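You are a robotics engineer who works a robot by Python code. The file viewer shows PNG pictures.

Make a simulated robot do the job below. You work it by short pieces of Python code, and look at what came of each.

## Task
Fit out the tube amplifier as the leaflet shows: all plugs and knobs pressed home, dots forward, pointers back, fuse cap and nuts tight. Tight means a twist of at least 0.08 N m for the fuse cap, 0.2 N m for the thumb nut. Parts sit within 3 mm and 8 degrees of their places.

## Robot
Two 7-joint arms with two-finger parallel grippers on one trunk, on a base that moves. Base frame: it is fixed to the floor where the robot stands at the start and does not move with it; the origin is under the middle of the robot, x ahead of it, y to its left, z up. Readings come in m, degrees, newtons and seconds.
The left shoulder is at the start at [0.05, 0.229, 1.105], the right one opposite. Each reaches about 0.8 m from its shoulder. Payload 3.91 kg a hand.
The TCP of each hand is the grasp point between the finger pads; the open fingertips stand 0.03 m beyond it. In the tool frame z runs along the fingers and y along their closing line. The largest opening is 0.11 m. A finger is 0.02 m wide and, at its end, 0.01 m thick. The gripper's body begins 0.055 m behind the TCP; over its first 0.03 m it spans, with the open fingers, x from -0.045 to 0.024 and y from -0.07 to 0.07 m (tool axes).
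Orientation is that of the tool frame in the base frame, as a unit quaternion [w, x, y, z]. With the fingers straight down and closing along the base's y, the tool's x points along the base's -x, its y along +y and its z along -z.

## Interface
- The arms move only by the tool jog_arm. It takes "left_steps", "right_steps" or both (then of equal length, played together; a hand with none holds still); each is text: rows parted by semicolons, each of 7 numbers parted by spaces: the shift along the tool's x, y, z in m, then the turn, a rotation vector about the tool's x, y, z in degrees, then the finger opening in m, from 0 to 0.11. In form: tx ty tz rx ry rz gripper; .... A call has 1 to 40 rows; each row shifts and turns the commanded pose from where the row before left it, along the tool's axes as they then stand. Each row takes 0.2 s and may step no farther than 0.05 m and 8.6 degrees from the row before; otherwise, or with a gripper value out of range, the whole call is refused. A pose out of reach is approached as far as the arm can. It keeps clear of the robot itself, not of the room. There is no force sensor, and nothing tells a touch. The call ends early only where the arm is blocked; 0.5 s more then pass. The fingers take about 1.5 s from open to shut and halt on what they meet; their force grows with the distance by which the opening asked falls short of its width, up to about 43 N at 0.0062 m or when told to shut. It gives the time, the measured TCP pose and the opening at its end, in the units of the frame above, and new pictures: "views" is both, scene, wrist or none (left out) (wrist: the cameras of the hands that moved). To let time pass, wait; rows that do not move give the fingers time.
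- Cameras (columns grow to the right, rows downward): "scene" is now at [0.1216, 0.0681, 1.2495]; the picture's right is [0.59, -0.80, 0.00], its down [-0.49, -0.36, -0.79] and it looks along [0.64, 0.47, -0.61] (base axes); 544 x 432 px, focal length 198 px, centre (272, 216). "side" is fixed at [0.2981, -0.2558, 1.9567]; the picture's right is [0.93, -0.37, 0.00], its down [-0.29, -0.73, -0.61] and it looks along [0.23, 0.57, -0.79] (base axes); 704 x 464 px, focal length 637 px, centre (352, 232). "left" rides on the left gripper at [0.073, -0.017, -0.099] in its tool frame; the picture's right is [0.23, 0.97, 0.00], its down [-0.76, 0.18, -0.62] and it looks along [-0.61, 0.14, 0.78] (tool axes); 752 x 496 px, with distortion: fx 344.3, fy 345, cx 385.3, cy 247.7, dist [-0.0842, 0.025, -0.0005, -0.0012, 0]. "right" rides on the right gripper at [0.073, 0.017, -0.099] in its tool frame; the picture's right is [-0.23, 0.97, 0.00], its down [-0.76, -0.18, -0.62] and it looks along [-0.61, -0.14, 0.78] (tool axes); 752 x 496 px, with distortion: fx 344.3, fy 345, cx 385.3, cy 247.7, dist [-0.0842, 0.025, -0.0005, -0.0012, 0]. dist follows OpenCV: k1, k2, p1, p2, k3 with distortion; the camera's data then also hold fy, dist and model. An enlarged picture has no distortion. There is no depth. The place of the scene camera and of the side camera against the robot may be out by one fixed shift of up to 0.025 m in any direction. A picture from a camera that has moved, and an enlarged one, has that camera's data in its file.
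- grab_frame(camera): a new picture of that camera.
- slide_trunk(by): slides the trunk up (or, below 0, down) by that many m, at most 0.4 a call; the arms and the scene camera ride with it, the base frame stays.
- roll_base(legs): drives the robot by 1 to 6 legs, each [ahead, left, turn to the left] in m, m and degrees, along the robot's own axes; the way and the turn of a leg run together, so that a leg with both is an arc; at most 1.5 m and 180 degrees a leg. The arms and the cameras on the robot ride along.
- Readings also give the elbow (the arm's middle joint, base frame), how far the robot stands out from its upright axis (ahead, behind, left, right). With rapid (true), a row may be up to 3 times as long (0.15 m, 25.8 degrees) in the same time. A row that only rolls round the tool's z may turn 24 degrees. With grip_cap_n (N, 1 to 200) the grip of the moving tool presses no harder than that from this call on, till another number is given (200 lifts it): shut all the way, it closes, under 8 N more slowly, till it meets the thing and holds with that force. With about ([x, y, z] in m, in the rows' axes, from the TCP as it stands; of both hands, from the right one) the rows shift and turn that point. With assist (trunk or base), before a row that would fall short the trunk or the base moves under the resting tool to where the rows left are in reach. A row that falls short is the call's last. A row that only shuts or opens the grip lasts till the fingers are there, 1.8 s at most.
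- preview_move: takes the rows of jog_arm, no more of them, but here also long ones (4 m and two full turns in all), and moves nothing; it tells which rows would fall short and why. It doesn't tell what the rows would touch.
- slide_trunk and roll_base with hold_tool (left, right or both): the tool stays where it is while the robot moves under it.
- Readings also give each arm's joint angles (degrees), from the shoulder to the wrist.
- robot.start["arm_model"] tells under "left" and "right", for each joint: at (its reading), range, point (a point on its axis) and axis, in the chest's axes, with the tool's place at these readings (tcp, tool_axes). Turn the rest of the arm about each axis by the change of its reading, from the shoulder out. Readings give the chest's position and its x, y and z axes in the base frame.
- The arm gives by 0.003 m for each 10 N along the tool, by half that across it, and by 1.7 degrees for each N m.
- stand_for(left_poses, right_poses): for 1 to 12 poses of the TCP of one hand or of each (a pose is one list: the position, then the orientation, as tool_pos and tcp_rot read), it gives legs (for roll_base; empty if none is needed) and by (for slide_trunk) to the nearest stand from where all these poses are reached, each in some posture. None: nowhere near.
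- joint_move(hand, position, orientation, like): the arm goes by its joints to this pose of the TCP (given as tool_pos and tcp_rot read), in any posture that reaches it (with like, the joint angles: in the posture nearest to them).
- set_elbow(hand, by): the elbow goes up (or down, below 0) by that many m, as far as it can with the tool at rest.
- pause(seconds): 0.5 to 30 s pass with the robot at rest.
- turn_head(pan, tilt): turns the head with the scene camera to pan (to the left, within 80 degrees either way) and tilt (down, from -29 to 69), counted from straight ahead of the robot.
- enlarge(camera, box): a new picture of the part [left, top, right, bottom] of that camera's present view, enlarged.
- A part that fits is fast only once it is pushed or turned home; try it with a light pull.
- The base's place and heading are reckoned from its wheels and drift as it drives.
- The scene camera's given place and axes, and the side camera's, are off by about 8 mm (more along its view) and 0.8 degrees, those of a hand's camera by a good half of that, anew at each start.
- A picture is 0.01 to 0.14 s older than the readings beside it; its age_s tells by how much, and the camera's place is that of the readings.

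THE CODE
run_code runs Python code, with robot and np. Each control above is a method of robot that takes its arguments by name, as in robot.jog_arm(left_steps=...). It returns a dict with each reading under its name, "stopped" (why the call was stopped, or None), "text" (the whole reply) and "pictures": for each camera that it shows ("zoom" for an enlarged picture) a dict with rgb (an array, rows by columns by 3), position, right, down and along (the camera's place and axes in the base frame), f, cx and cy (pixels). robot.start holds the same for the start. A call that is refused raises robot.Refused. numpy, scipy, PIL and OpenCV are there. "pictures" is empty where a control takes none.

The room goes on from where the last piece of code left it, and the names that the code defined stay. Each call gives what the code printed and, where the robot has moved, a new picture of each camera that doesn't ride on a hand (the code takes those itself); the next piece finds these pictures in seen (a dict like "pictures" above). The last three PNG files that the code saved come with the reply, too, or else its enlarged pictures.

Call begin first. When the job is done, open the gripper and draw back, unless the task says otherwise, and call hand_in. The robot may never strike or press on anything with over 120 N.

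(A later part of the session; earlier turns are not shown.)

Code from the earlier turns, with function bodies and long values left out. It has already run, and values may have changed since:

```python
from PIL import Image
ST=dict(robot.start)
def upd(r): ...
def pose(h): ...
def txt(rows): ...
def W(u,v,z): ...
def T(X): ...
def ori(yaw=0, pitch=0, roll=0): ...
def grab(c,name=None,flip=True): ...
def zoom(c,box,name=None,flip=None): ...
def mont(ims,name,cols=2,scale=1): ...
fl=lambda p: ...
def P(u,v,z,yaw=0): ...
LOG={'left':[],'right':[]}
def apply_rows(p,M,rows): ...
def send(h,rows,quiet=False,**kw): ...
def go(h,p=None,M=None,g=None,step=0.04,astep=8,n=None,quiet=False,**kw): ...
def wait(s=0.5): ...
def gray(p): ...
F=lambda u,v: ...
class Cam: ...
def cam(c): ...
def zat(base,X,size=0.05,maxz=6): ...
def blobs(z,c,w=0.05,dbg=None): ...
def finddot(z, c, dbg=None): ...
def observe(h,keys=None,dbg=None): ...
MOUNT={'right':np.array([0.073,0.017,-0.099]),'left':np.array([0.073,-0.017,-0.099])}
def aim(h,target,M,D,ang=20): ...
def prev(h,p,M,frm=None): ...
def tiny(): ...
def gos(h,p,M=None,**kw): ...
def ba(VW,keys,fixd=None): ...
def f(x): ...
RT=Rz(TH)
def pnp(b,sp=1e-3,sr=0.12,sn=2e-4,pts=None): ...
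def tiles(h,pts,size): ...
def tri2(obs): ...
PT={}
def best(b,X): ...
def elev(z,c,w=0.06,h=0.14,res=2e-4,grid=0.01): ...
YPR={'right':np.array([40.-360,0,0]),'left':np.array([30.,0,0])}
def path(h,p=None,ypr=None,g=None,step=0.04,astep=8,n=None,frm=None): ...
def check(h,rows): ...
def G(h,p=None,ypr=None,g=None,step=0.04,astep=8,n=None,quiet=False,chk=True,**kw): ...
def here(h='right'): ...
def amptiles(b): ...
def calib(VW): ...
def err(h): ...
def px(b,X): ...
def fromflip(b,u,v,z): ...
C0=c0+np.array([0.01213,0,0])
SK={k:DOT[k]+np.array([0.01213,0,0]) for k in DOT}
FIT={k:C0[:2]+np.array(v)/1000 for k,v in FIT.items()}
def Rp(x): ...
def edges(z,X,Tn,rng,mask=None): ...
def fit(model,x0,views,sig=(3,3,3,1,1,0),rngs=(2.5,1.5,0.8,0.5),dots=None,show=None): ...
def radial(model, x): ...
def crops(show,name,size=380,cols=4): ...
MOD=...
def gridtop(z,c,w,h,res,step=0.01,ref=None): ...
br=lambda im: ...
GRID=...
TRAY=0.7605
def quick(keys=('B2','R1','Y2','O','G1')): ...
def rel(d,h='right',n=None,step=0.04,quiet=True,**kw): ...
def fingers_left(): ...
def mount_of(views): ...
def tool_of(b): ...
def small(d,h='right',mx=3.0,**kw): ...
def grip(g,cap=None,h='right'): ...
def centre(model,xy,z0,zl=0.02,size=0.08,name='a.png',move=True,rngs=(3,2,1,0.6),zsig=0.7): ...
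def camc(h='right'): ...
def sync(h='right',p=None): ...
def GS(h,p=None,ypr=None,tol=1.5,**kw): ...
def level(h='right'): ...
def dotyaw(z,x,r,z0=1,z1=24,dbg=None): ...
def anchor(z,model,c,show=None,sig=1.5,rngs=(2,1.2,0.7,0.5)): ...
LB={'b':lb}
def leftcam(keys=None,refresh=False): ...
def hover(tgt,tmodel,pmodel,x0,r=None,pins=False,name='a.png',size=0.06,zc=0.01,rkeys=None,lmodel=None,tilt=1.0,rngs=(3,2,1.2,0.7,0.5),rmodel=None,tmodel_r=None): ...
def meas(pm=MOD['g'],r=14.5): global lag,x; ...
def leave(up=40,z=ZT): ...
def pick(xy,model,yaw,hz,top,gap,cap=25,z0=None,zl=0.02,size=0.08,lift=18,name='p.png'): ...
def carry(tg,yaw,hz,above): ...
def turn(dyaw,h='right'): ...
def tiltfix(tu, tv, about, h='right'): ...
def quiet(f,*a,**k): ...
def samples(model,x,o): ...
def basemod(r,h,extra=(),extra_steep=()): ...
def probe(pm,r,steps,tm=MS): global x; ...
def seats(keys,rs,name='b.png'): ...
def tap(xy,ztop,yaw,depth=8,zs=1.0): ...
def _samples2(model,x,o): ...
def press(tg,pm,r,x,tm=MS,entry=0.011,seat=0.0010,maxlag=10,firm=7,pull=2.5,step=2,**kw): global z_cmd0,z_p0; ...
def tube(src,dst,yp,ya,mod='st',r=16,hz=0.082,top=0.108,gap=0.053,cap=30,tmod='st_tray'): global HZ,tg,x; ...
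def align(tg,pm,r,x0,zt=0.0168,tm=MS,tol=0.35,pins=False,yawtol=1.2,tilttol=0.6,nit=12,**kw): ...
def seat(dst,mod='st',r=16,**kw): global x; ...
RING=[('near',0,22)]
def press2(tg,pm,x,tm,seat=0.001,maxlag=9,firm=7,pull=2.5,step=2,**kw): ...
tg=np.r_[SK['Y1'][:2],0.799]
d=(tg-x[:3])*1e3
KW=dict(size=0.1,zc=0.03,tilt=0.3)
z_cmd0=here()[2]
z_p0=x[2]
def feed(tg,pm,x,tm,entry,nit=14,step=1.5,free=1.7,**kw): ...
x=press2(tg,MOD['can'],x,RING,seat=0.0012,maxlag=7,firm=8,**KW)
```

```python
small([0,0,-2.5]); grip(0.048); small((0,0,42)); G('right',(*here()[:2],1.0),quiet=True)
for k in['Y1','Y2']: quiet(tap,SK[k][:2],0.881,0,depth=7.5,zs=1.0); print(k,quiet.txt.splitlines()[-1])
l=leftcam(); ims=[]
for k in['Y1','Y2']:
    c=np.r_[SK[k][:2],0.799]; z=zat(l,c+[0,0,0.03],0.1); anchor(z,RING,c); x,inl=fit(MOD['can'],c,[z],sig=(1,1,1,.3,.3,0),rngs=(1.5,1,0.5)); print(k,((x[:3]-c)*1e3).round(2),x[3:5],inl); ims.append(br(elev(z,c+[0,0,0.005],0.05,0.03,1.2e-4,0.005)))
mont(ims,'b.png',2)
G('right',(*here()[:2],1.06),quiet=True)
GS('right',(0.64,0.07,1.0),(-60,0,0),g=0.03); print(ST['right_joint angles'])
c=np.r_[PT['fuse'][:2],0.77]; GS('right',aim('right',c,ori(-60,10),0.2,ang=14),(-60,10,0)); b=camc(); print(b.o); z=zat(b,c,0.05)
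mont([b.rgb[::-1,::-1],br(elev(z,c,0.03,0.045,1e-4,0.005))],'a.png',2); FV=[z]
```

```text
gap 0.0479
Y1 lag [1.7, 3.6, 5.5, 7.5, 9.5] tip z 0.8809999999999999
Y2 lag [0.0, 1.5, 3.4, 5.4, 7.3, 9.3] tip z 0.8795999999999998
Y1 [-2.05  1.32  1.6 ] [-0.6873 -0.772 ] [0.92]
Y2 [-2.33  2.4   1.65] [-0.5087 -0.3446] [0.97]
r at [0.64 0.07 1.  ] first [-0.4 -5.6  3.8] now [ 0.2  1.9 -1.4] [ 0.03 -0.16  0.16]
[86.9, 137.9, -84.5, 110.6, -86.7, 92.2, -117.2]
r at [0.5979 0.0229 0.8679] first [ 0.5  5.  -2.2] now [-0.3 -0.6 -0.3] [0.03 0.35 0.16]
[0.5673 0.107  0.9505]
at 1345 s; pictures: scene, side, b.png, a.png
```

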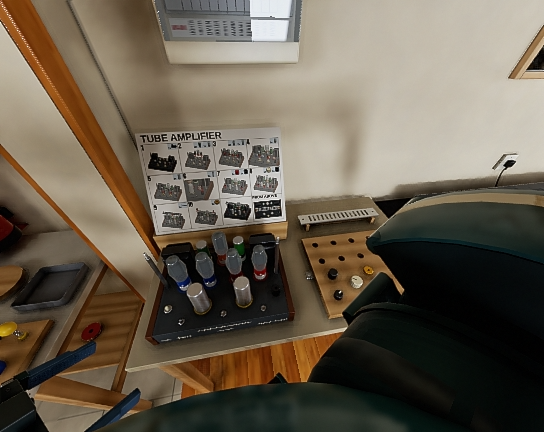

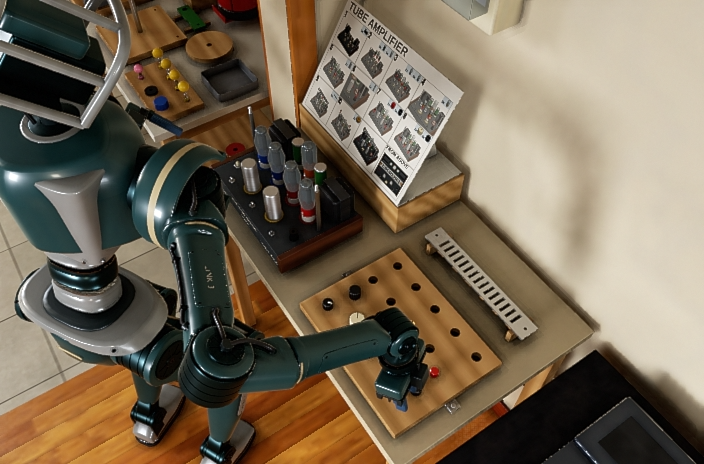

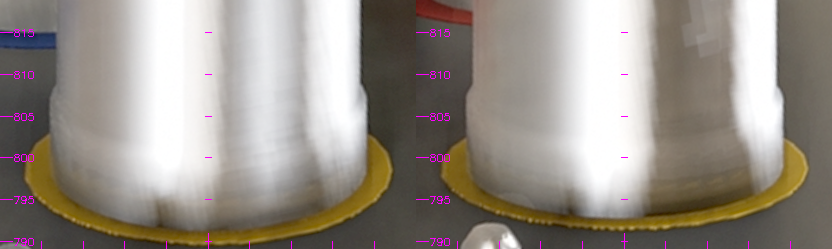

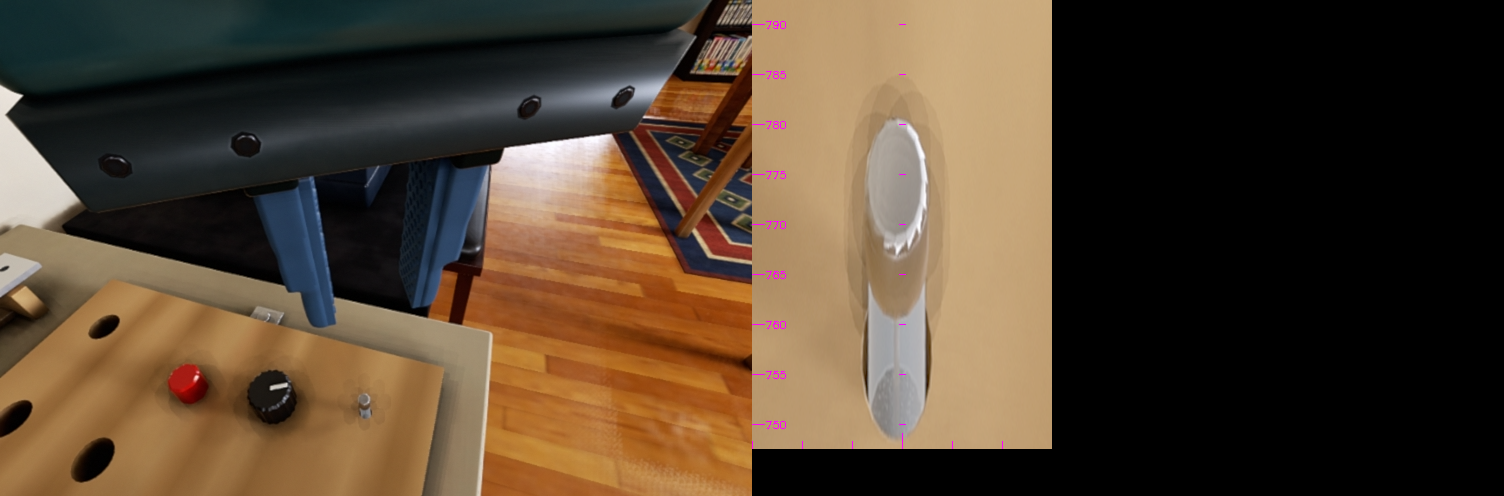

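```python
MOD['fuse_tray']=[('cyl',2,13,3.05),('far',13.7,3.1)]
c=np.r_[PT['fuse'][:2],TRAY]; x,inl=fit(MOD['fuse_tray'],c,FV,sig=(2,2,0.3,0,0,0),rngs=(1.5,1,0.5)); print(x,inl)
G('right',(*x[:2],0.87),(-50,0,0),quiet=True); GRID['fuse']=tuple(x[:2])
GS('right',(*GRID['fuse'],0.825),g=0.022)
x,d=centre(MOD['fuse_tray'],GRID['fuse'],TRAY,0.008,0.04,'p.png',rngs=(2,1.2,0.6),zsig=0.3)
small((0,0,(TRAY+0.0365-T(pose('right')[0])[2])*1e3)); wait(.5)
x,d=centre(MOD['fuse_tray'],GRID['fuse'],TRAY,0.008,0.04,'p.png',rngs=(2,1.2,0.6),zsig=0.3); wait(.5)
x,d=centre(MOD['fuse_tray'],GRID['fuse'],TRAY,0.008,0.04,'p.png',rngs=(2,1.2,0.6),zsig=0.3,move=False); print(T(pose('right')[0]))
b=camc(); Image.fromarray(zat(b,x[:3]+[0,0,0.01],0.05).rgb[::-1,::-1]).save('a.png')
```

```text
[0.6006 0.0334 0.7605 0.     0.     0.    ] [0.76]
r at [0.6006 0.0334 0.825 ] first [ 1.4 -1.7  0.4] now [-0.2 -0.4  0.3] [ 0.    0.   -0.01]
part [0.6014 0.0339 0.7605] inl [0.86] from tool [  1.04   1.53 -64.43] tool xy [0.44 1.74]
part [0.602  0.0326 0.7604] inl [0.76] from tool [ -0.84  -1.24 -36.57] tool xy [-0.44 -1.48]
part [0.6005 0.0328 0.7604] inl [0.79] from tool [  0.47  -0.52 -36.79] tool xy [-0.72  0.04]
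[0.601  0.0334 0.7976]
at 1356 s; pictures: scene, side, p.png, a.png
```

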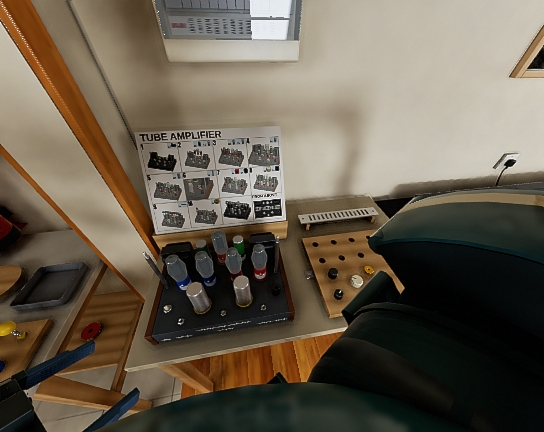

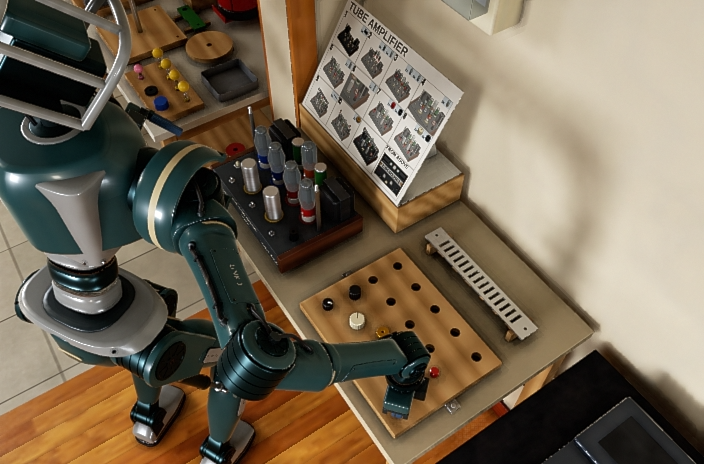

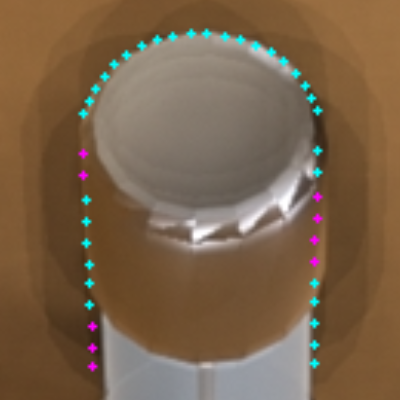

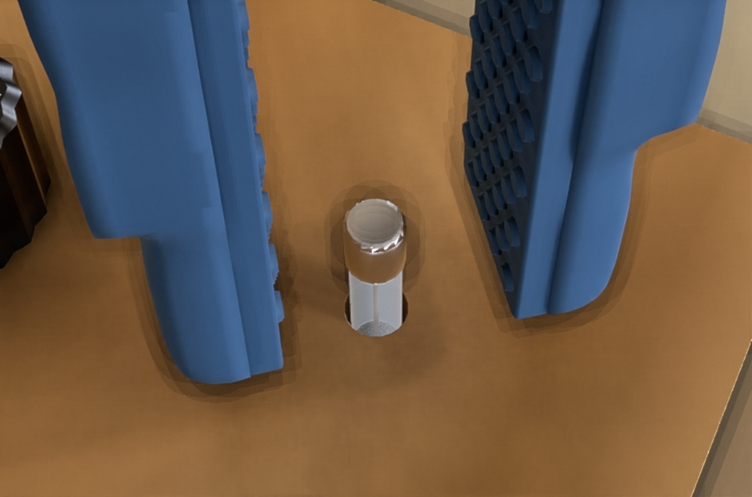

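```python
small((0,0,-2)); wait(.5); x,d=centre(MOD['fuse_tray'],GRID['fuse'],TRAY,0.008,0.04,'p.png',rngs=(2,1.2,0.6),zsig=0.3,move=False)
if abs((RT.T@pose('right')[1]).T[1]@d)>0.8: small([d[0]*.7,d[1]*.7,0])
grip(0.0,10); wait(.5); print(T(pose('right')[0]),ST['right_finger_gap'])
small((0,0,27)); G('right',(*here()[:2],1.0),quiet=True); print(ST['right_finger_gap'])
FH=np.r_[FIT['fh']+[0.0,0.0],0.823]
G('right',(0.60,0.40,1.0),(10,0,0),quiet=True); sync(); GS('right',(0.615,FH[1],0.93)); GS('right',(0.625,FH[1],0.895)); print(ST['right_joint angles'])
l=leftcam(); c=np.r_[here()[:2],0.845]; b=camc()
mont([br(elev(zat(l,c,0.07),c,0.05,0.06,1.2e-4,0.005)),br(zat(b,FH+[0,0,0.01],0.08).rgb[::-1,::-1])],'a.png',2)
```

```text
part [0.601  0.0336 0.7604] inl [0.79] from tool [  0.11   1.5  -34.66] tool xy [1.07 1.05]
gap 0.0055
[0.602  0.0343 0.7961] 0.0055
0.0055
Traceback (most recent call last):
  File "code81", line 7, in <module>
    G('right',(0.60,0.40,1.0),(10,0,0),quiet=True); sync(); GS('right',(0.615,FH[1],0.93)); GS('right',(0.625,FH[1],0.895)); print(ST['right_joint angles'])
    ~^^^^^^^^^^^^^^^^^^^^^^^^^^^^^^^^^^^^^^^^^^^^^
  File "code21", line 21, in G
    if t: raise RuntimeError(t)
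          ^^^^^^^^^^^^^^^^^^^^^
RuntimeError: right hand would fall short: row 5, 6, 7 (row 5: joint 4 at its end (1 is at the shoulder); short by 0.045 m and 7.0 degrees; the last pose is in reach with the trunk moved by -0.15 m; with assist the robot looks for a place from which the rows are in reach)
at 1366 s; pictures: scene, side, p.png
```

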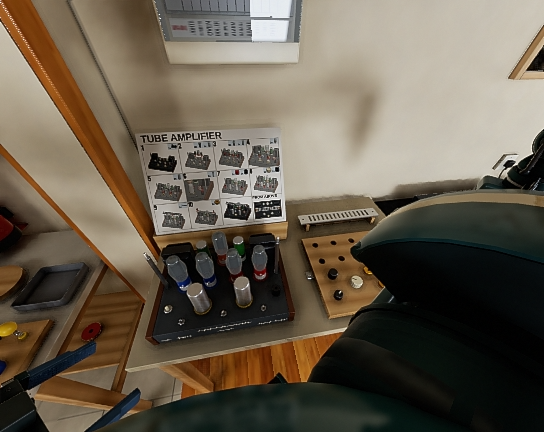

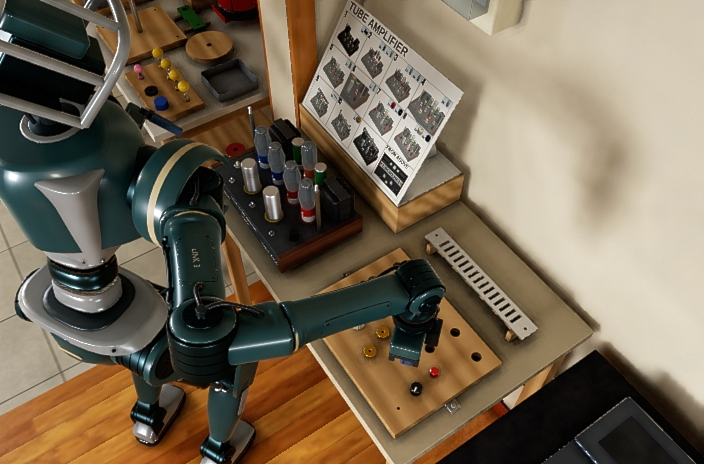

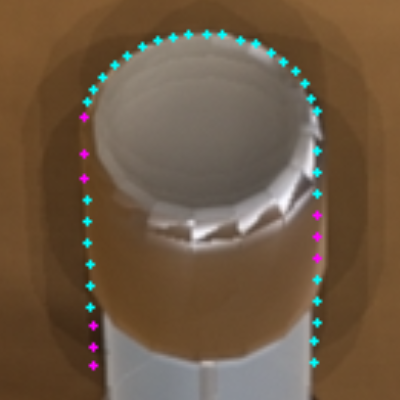

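```python
G('right',(0.70,0.25,1.02),(-20,0,0),quiet=True); G('right',(0.67,0.42,1.02),(10,0,0),quiet=True); G('right',(0.625,0.49,1.01),quiet=True); wait(.5); sync()
GS('right',(0.622,FH[1],0.93)); GS('right',(0.625,FH[1],0.895)); print(ST['right_joint angles'])
l=leftcam(); c=np.r_[here()[:2],0.845]; b=camc()
mont([br(elev(zat(l,c,0.07),c,0.05,0.06,1.2e-4,0.005)),br(zat(b,FH+[0,0,0.01],0.08).rgb[::-1,::-1])],'a.png',2)
```

```text
r at [0.622  0.4806 0.93  ] first [-4.1  0.2 -2. ] now [0.4 0.  1. ] [ 0.11 -0.12 -0.16]
r at [0.625  0.4806 0.895 ] first [-0.   1.1  0.8] now [-0.   1.1  0.8] [-0.11  0.12 -0.16]
[49.4, 69.4, -66.7, 139.8, -110.2, 90.5, -92.5]
at 1375 s; pictures: scene, side, a.png
```

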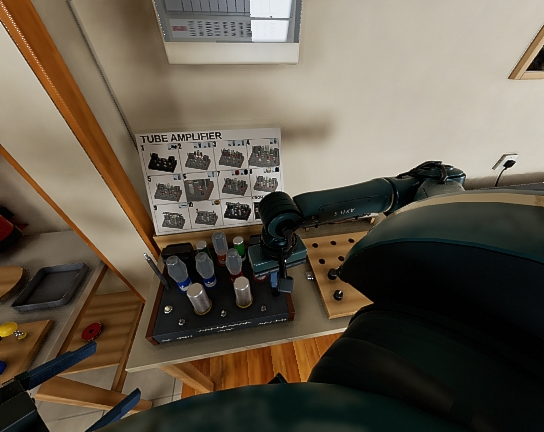

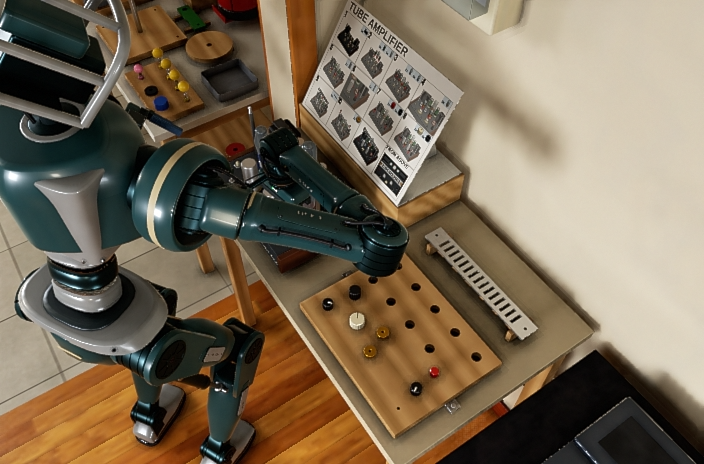

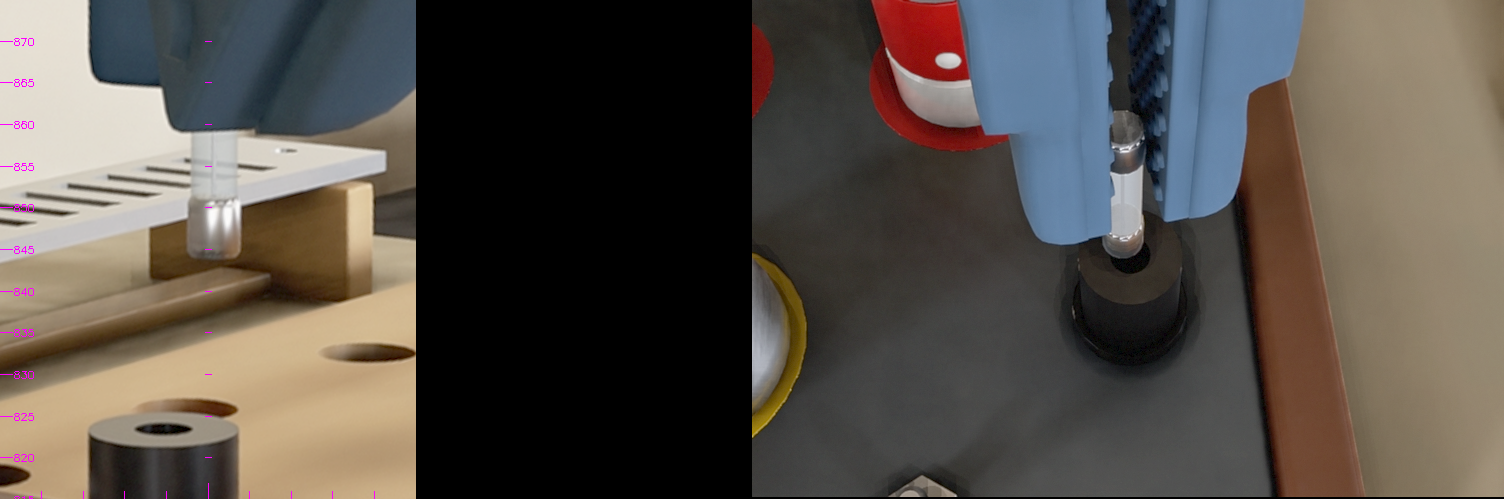

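```python
MFH={'flat':[('all',0,9),('all',0,3.5),('cyl',-16,-1,9)],'steep':[('near',0,9),('near',0,3.5),('cyl',-16,-1,9)]}
zl=zat(l,FH,0.05); zl.o=zl.o-np.array([0,0.0003,-0.0005]); zr=zat(b,FH,0.05); show=[]
x,inl=fit(MFH,FH,[zl,zr],sig=(2,2,1,0,0,0),rngs=(2.5,1.5,0.8,0.5),show=show); print((x[:3]-C0)*1e3,inl,radial(MFH,x)); crops(show,'b.png',350)
FH=x[:3].copy(); tg=FH
MOD['fuse']={'flat':[('cyl',1,6,3.15),('cyl',7.5,13,2.8),('near',0,2.7)],'steep':[('cyl',1,5,3.15),('near',0.5,3.15),('near',6.5,3.15)]}
p=T(pose('right')[0]); small((np.r_[tg[:2],tg[2]+0.0513+0.008]-p)*1e3); wait(.5)
KW=dict(size=0.04,zc=0.005,tilt=0.1)
x=hover(tg,MFH,MOD['fuse'],T(pose('right')[0])-[0,0,0.0513],rngs=(2,1.2,0.7,0.4),**KW)
```

```text
[ -59.7867 -136.06      8.1503] [0.93, 0.84] {0: 0.1, 1: -0.19, 2: 0.06}
anchors (array([-0. ,  0.1, -0.5]), 0.96) (array([-0.8, -0.1, -0.4]), 0.97) | part-target mm [ 2.99 -0.41  8.76] tilt [0.02 0.01] inl [0.97, 0.81]
at 1379 s; pictures: scene, side, b.png, a.png
```

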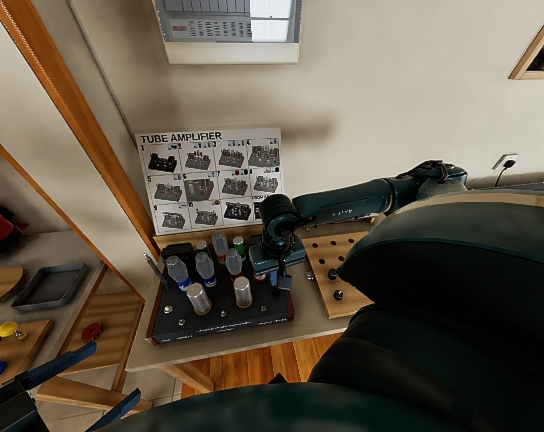

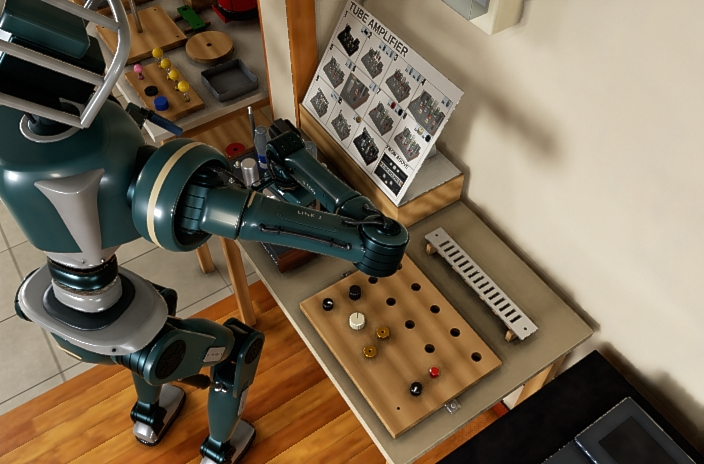

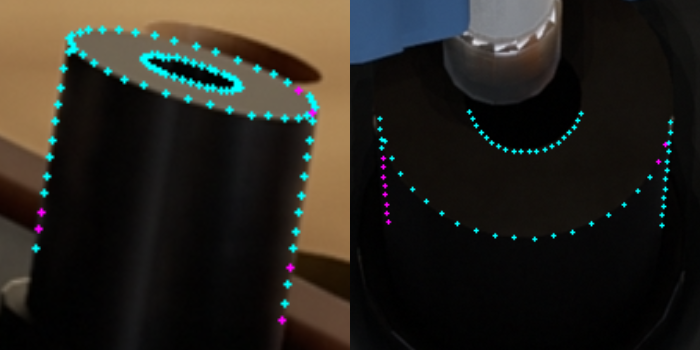

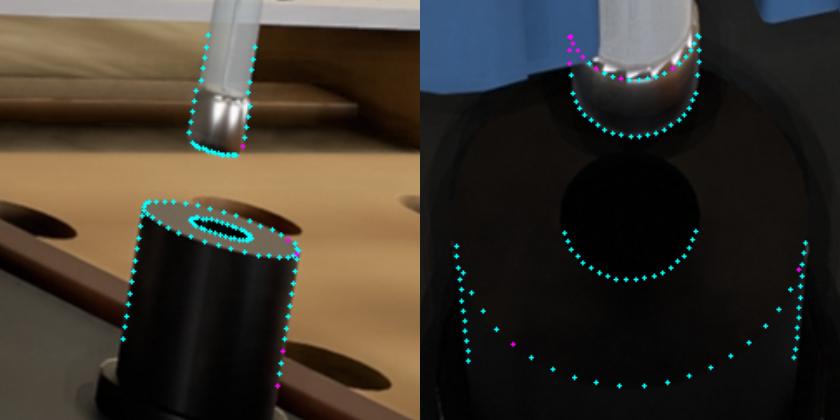

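```python
MFH={'flat':[('all',0,9.05),('near',0,3.4),('cyl',-16,-1,9.05)],'steep':[('near',0,9.05),('cyl',-16,-1,9.05)]}
x=align(tg,MOD['fuse'],None,x[:3],zt=0.0015,tm=MFH,tol=0.35,nit=10,**KW)
z_cmd0=here()[2]; z_p0=x[2]; HZ=hover.tool[0][2]-x[2]; print(HZ)
MOD['fuse2']={'flat':[('cyl',3.5,6,3.15),('cyl',7.5,13,2.8),('near',6.7,3.0)],'steep':[('near',6.5,3.15)]}
log=[]
for i in range(10):
    h=hover.tool[0][2]-HZ-tg[2]; lag=(h+tg[2]-z_p0-(here()[2]-z_cmd0))*1e3; e=(x[:2]-tg[:2])*1e3; log.append('%.1f,%.1f h%.1f/%.1f l%.1f'%(*e,h*1e3,(x[2]-tg[2])*1e3,lag))
    if h<-0.0022: break
    dz=-1.2 if lag<1.3 else lag-0.8
    if np.hypot(*e)>0.6 and lag<1.3: dz=-0.3
    small([*(-0.7*e),dz]); wait(.5); x=quiet(hover,tg,MFH,MOD['fuse2'],np.r_[tg[:2],x[2]+min(dz,0)*0.0007],rngs=(1.8,1.2,0.7,0.4),**KW)
print(log)
```

```text
[[3.0, -0.4, 7.2], [-0.2, 0.1, 3.1], [-0.0, 0.1, 0.2]]
anchors (array([ 0. ,  0.1, -0.5]), 0.93) (array([-0.6,  0.7, -0.3]), 0.95) | part-target mm [-0.04  0.1   1.68] tilt [0.01 0.04] inl [0.97, 0.79] 

0.04960029589720638
['-0.0,0.1 h1.7/1.7 l0.0', '0.2,0.8 h0.0/0.1 l-0.4', '0.1,-0.7 h-0.6/-0.4 l-0.8', '-0.9,-0.4 h0.3/0.1 l0.4', '-0.8,-0.5 h0.3/-0.3 l0.7', '0.3,0.5 h0.5/0.0 l1.2', '0.2,0.4 h-2.7/-2.0 l-0.8']
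at 1388 s; pictures: scene, side, a.png
```

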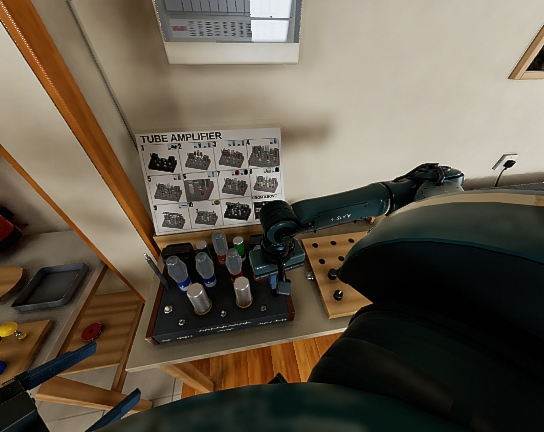

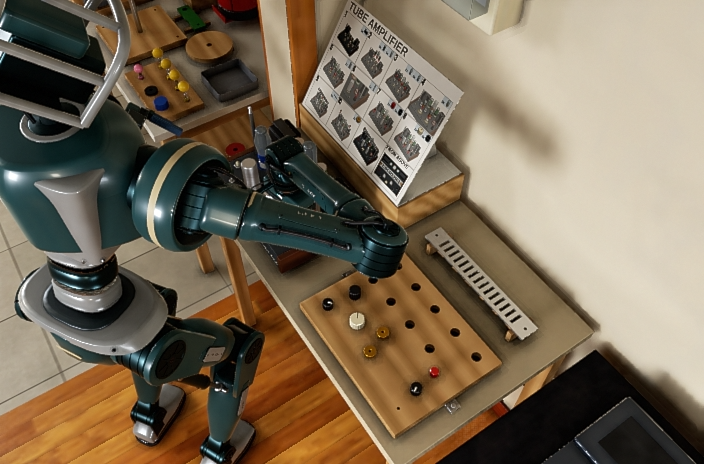

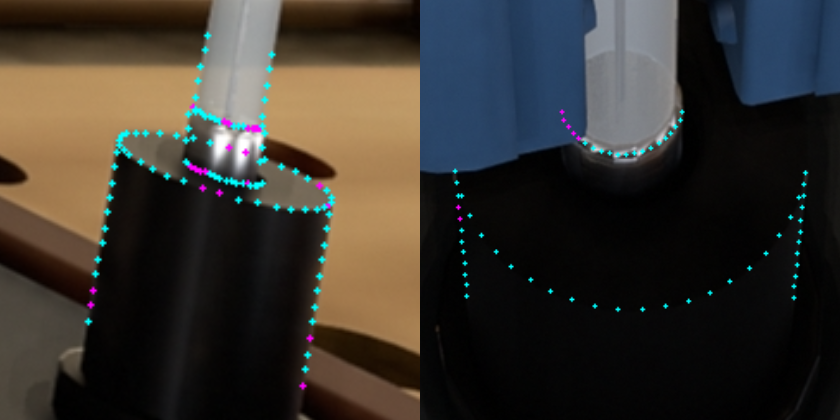

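```python
e0=np.mean([l_[1][2] for l_ in LOG['right'][-8:]]); out=[]
for i in range(7):
    small([0,0,-2]); wait(.5); e=err('right')[0]; out.append((e-[0,0,e0]).round(1).tolist())
    if e[2]-e0>3.2: break
print(out,T(pose('right')[0])[2]-0.03-FH[2])
l=leftcam(); c=FH+[0,0,0.005]; z=zat(l,c,0.05); anchor(z,MFH,FH); mont([br(elev(z,c,0.04,0.04,1e-4,0.005))],'a.png',1)
```

```text
[[2.2, 2.3, 0.1], [2.3, 2.4, 0.7], [2.4, 2.4, -0.1], [2.2, 2.4, 1.1], [3.3, 1.5, -0.6], [2.3, 1.6, -0.8], [2.6, -0.1, 0.6]] 0.004264562506008596
at 1395 s; pictures: scene, side, a.png
```

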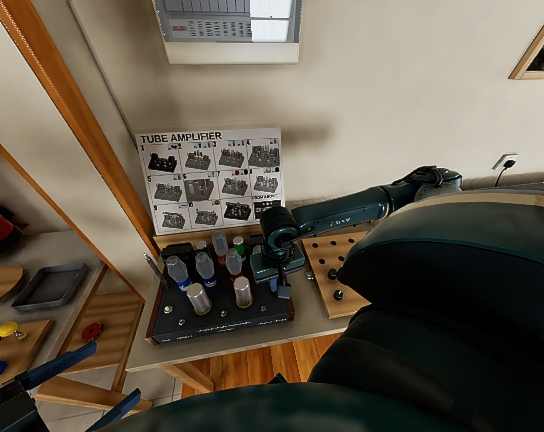

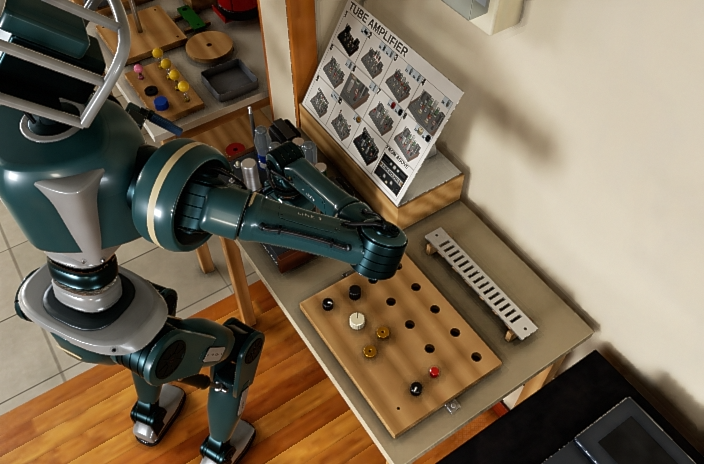

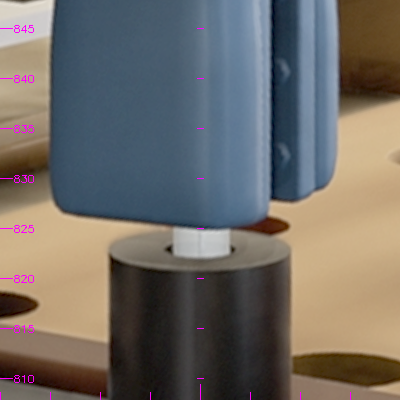

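```python
small([0,0,-2]); grip(0.018); small([0,0,24]); wait(.5)
l=leftcam(); c=FH+[0,0,0.005]; z=zat(l,c,0.05); anchor(z,MFH,FH); mont([br(elev(z,c,0.04,0.04,1e-4,0.005))],'a.png',1)
```

```text
gap 0.0175
at 1402 s; pictures: scene, side, a.png
```

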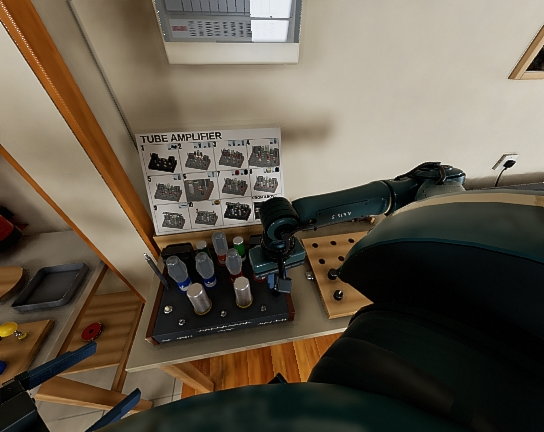

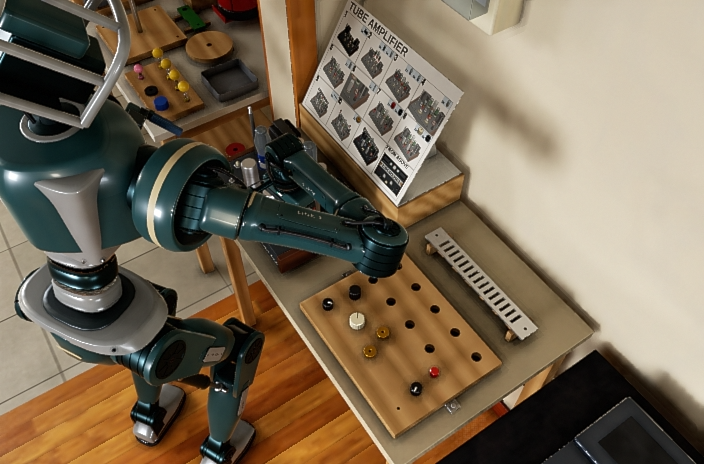

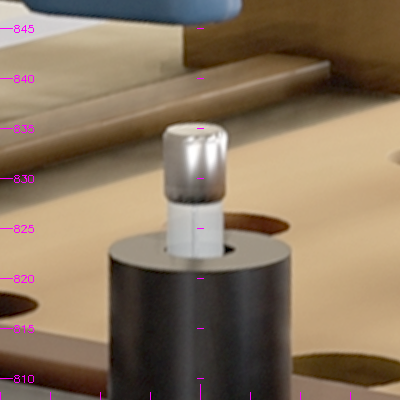

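```python
grip(0.0,20); small((np.r_[FH[0],FH[1]+0.005,0.835+0.03+0.003]-T(pose('right')[0]))*1e3); wait(.5); e0=err('right')[0][2]; out=[]
for i in range(8):
    small((0,0,-1.5)); wait(.5); e=err('right')[0][2]-e0; out.append((round(float(e),1),round(T(pose('right')[0])[2]-0.03,4)))
    if e>3: break
print(out); small((0,0,e+12)); wait(.5)
l=leftcam(); c=FH+[0,0,0.005]; z=zat(l,c,0.05); anchor(z,MFH,FH); mont([br(elev(z,c,0.04,0.04,1e-4,0.005))],'a.png',1)
```

```text
gap 0.0
[(-0.6, np.float64(0.8389)), (-0.7, np.float64(0.8373)), (-2.1, np.float64(0.8344)), (-1.5, np.float64(0.8335)), (-0.1, np.float64(0.8334)), (1.4, np.float64(0.8334)), (2.8, np.float64(0.8333)), (4.3, np.float64(0.8333))]
at 1416 s; pictures: scene, side, a.png
```

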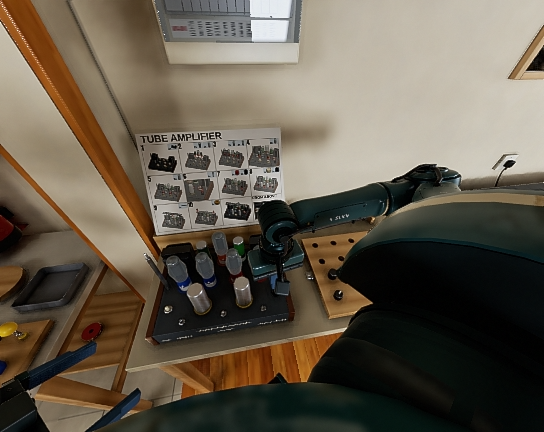

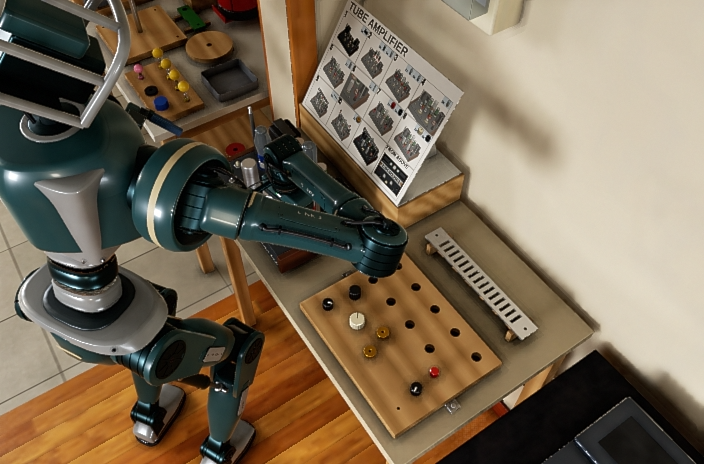

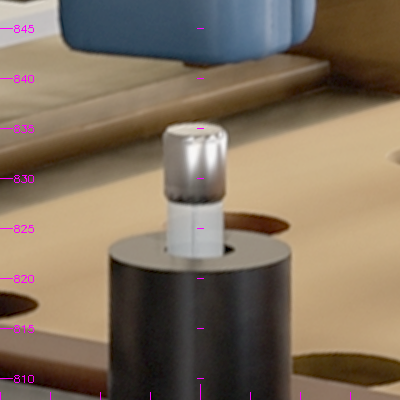

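```python
def to_tray():
    G('right',(*here()[:2],1.02),quiet=True); G('right',(0.68,0.42,1.03),(-20,0,0),quiet=True); G('right',(0.70,0.25,1.0),quiet=True)
G('right',(0.622,0.485,0.93),quiet=True); to_tray()
GS('right',aim('right',(0.66,0.18,0.77),ori(-20,-18),0.33),(-20,-18,0),g=0.11)
tb=camc(); print(tb.o); ims=[]
PT['jewel']=np.array([0.705,0.055,0.776])
HT={'jewel':0.0165,'fcap':0.025,'cream':0.018,'kA':0.020,'kB':0.020,'n1':0.013,'n2':0.013}
TZ={}
for k,h in HT.items():
    c=np.r_[PT[k][:2],TRAY+h]; TZ[k]=zat(tb,c,0.06); ims.append(br(gridtop(TZ[k],c,0.05,0.05,1.4e-4,0.01)))
mont(ims,'a.png',4)
```

```text
r at [0.6855 0.1702 0.9831] first [1.2 1.7 2.4] now [-0.4 -0.5  0.3] [-0.03  0.01 -0.08]
[0.6539 0.1993 1.098 ]
at 1424 s; pictures: scene, side, a.png
```

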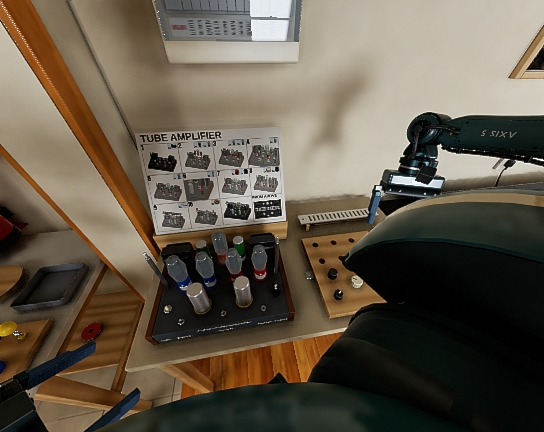

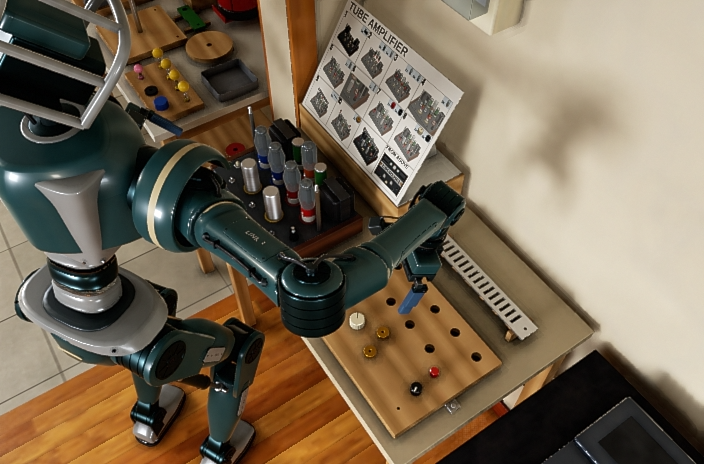

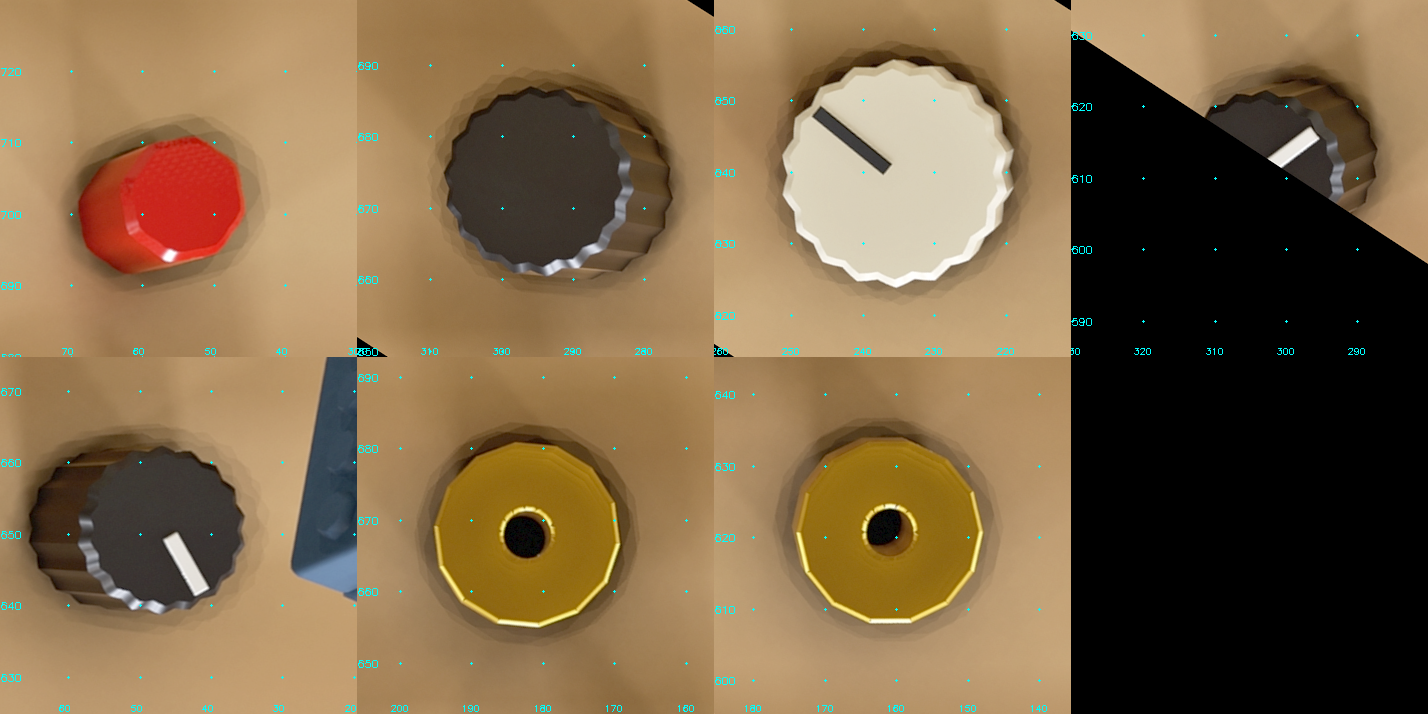

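```python
GRID.update(jewel=(0.7022,0.0543),fcap=(0.6738,0.2948),cream=(0.6398,0.2352),kA=(0.6105,0.3035),kB=(0.6505,0.0465),n1=(0.668,0.1822),n2=(0.621,0.161))
REF=0.024
def refpt(p=None,M=None):
    if p is None: p,M=T(pose('right')[0]),RT.T@pose('right')[1]
    return p+M[:,2]*REF
def centre2(model,xy,z0,zl,size,move=True,rngs=(3,2,1,0.7),name='p.png'):
    c=np.r_[xy,z0]; b=camc(); z=zat(b,c+[0,0,zl],size); show=[]
    x,inl=fit(model,c,[z],sig=(3,3,0.2,0,0,0),rngs=rngs,show=show); p,M=tool_of(b)
    d=(x[:3]-refpt(p,M))*1e3; print('part',x[:3],'inl',inl,'from ref',d.round(2)); crops(show,name,400); centre2.z=z; centre2.tool=(p,M)
    if move:
        assert np.hypot(*d[:2])<6 and inl[0]>0.3
        small([d[0],d[1],0])
    return x,d
def pick_small(xy,model,yaw,pitch,zref,top,gap,cap,size=0.05,zs=0.95):
    M=RT.T@ori(yaw,pitch); off=-M[:,2]*REF
    G('right',np.r_[xy,zs-0.024]+off,(yaw,pitch,0),g=gap,quiet=True); wait(.5); sync()
    GS('right',np.r_[xy,TRAY+top+0.024]+off); print(ST['right_joint angles'])
    x,d=centre2(model,xy,TRAY,top/2,size)
    small((0,0,(TRAY+zref+0.002-refpt()[2])*1e3)); wait(.5); x,d=centre2(model,xy,TRAY,top/2,size)
    small((0,0,(TRAY+zref-refpt()[2])*1e3)); wait(.5); x,d=centre2(model,xy,TRAY,top/2,size,move=False)
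    if np.hypot(*d[:2])>1.2: small([d[0],d[1],0])
    grip(0.0,cap); x,d=centre2(model,xy,TRAY,top/2,size,move=False); p,M=centre2.tool
    pick_small.x=x
    return M.T@(x[:3]-p)
MOD['jewel_tray']=[('near',0,8.6),('cyl',2,13,8.6),('far',15.5,8.3)]
INH=pick_small(GRID['jewel'],MOD['jewel_tray'],-30,12,0.011,0.017,0.032,20); print(INH)
```

```text
r at [0.6979 0.0568 0.825 ] first [-0.   0.8  2.2] now [ 1.2  0.1 -0.6] [ 0.04  0.26 -0.01]
[71.1, 120.5, -113.1, 100.5, -97.3, 40.7, -135.8]
part [0.7024 0.0534 0.7606] inl [0.9] from ref [ -1.24  -0.71 -39.67]
part [0.702  0.0532 0.7605] inl [0.89] from ref [ -2.41   0.88 -13.09]
part [0.7028 0.0536 0.7602] inl [0.9] from ref [ -0.77   0.33 -10.98]
gap 0.0171
part [0.7022 0.0519 0.7604] inl [0.71] from ref [ -0.7   -0.09 -11.73]
[ 0.0029 -0.0004  0.0354]
at 1439 s; pictures: scene, side, p.png
```

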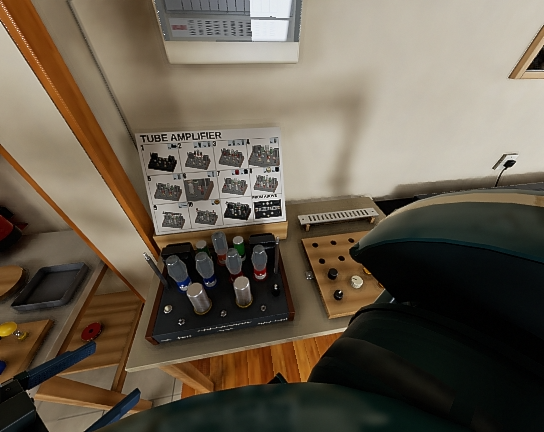

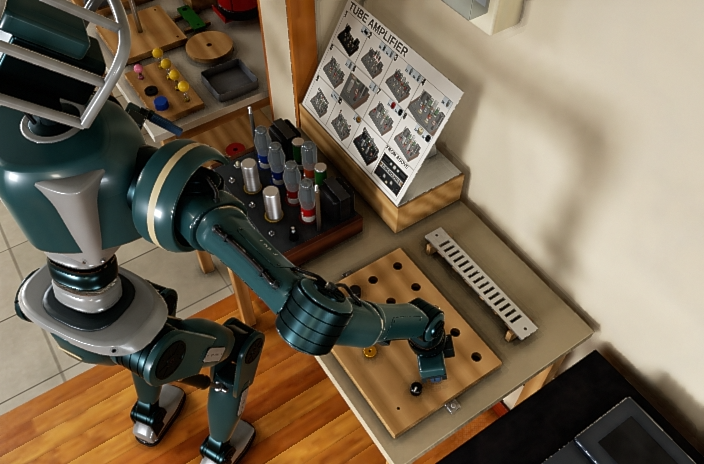

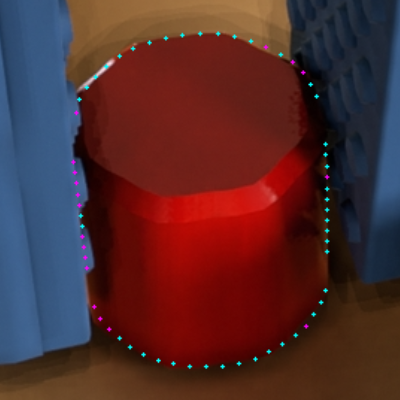

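```python
small((0,0,9)); G('right',(*here()[:2],1.0),quiet=True); G('right',(0.70,0.25,1.03),quiet=True); print(ST['right_finger_gap'])
r=upd(robot.turn_head(pan=0,tilt=30)); s=Cam(r['pictures']['scene'],'scene'); sd=cam('side')
for n,uv in [('corner',(157,139)),('ball',(183,86)),('ball2',(158,53)),('tray',(255,85)),('frame',(272,110))]: print(n,sd.onz(*uv,0.745),sd.onz(*uv,0.80))
M=ori(-75,58); p=aim('left',(0.615,0.72,0.81),M,0.34,ang=17); print(p, p+RT.T@M@MOUNT['left'])
print(check('left',path('left',(0.47,0.86,0.98),(-55,56,0),None,0.06,20)[0]))
```

```text
0.0171
corner [0.5012 1.0357 0.745 ] [0.4893 0.9746 0.8   ]
ball [0.6535 1.2018 0.745 ] [0.6347 1.1331 0.8   ]
ball2 [0.6553 1.3897 0.745 ] [0.6364 1.3125 0.8   ]
tray [0.8314 1.0884 0.745 ] [0.8045 1.0249 0.8   ]
frame [0.8191 0.9648 0.745 ] [0.7928 0.9069 0.8   ]
[0.5617 0.9188 0.9074] [0.5136 1.0328 0.898 ]
None
at 1446 s; pictures: scene, side
```

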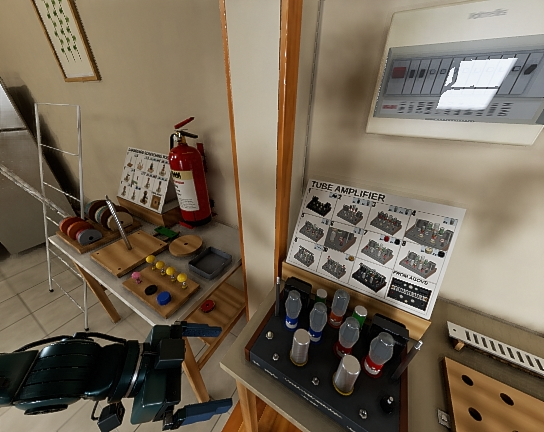

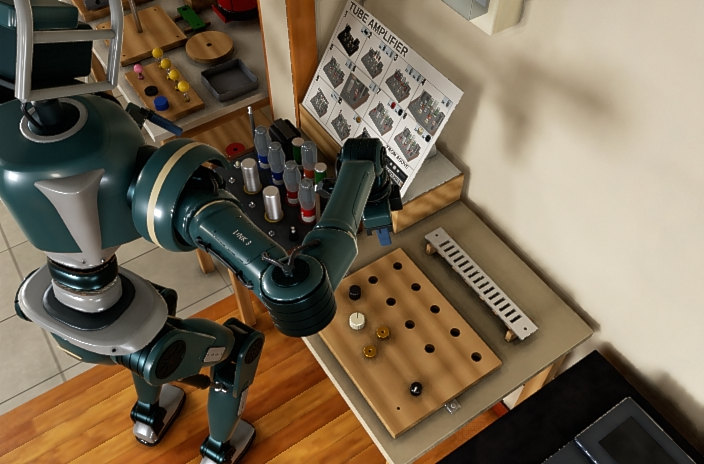

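```python
upd(robot.turn_head(pan=-30,tilt=42))
L_FRONT=(here('left').copy(),YPR['left'].copy())
sync('left'); G('left',(0.47,0.86,0.96),(-55,56,0)); G('left',(0.56,0.925,0.912),(-75,58,0)); wait(1)
def leftset():
    b=camc('left'); LB['b']=b; LB['off']=True; return b
l=leftset(); print(l.o,ST['left_joint angles'])
LAMP=np.r_[C0[:2]+[-0.060,0.136],0.8007]
Mj=RT.T@ori(-12,12)
G('right',(0.68,0.45,1.03),(-12,12,0),quiet=True); G('right',(0.61,0.70,1.02),quiet=True); wait(.5); sync()
GS('right',LAMP+[-0.012,0,0.075]-Mj@INH); print(ST['right_joint angles'])
l=leftset(); b=camc()
mont([l.rgb[::-1,::-1],b.rgb[::-1,::-1]],'a.png',2)
```

```text
l cmd [0.47 0.86 0.96] err [ 0.5  2.9 -1.9] deg [ 0.2  0.1 -0.1] gap 0.1099
l cmd [0.56  0.925 0.912] err [ 0.3  2.2 -1.7] deg [-0.2 -0.1 -0.3] gap 0.1099
[0.5103 1.0392 0.9027] [76.2, 53.3, -98.4, 84.3, 146.5, -64.9, -98.9]
r at [0.6156 0.7529 0.9109] first [-1.5  2.3  0.4] now [-0.4  0.  -0.6] [ 0.02 -0.07 -0.18]
[85.1, 12.0, -97.5, 100.1, -105.3, 90.4, -48.4]
at 1459 s; pictures: scene, side, a.png
```

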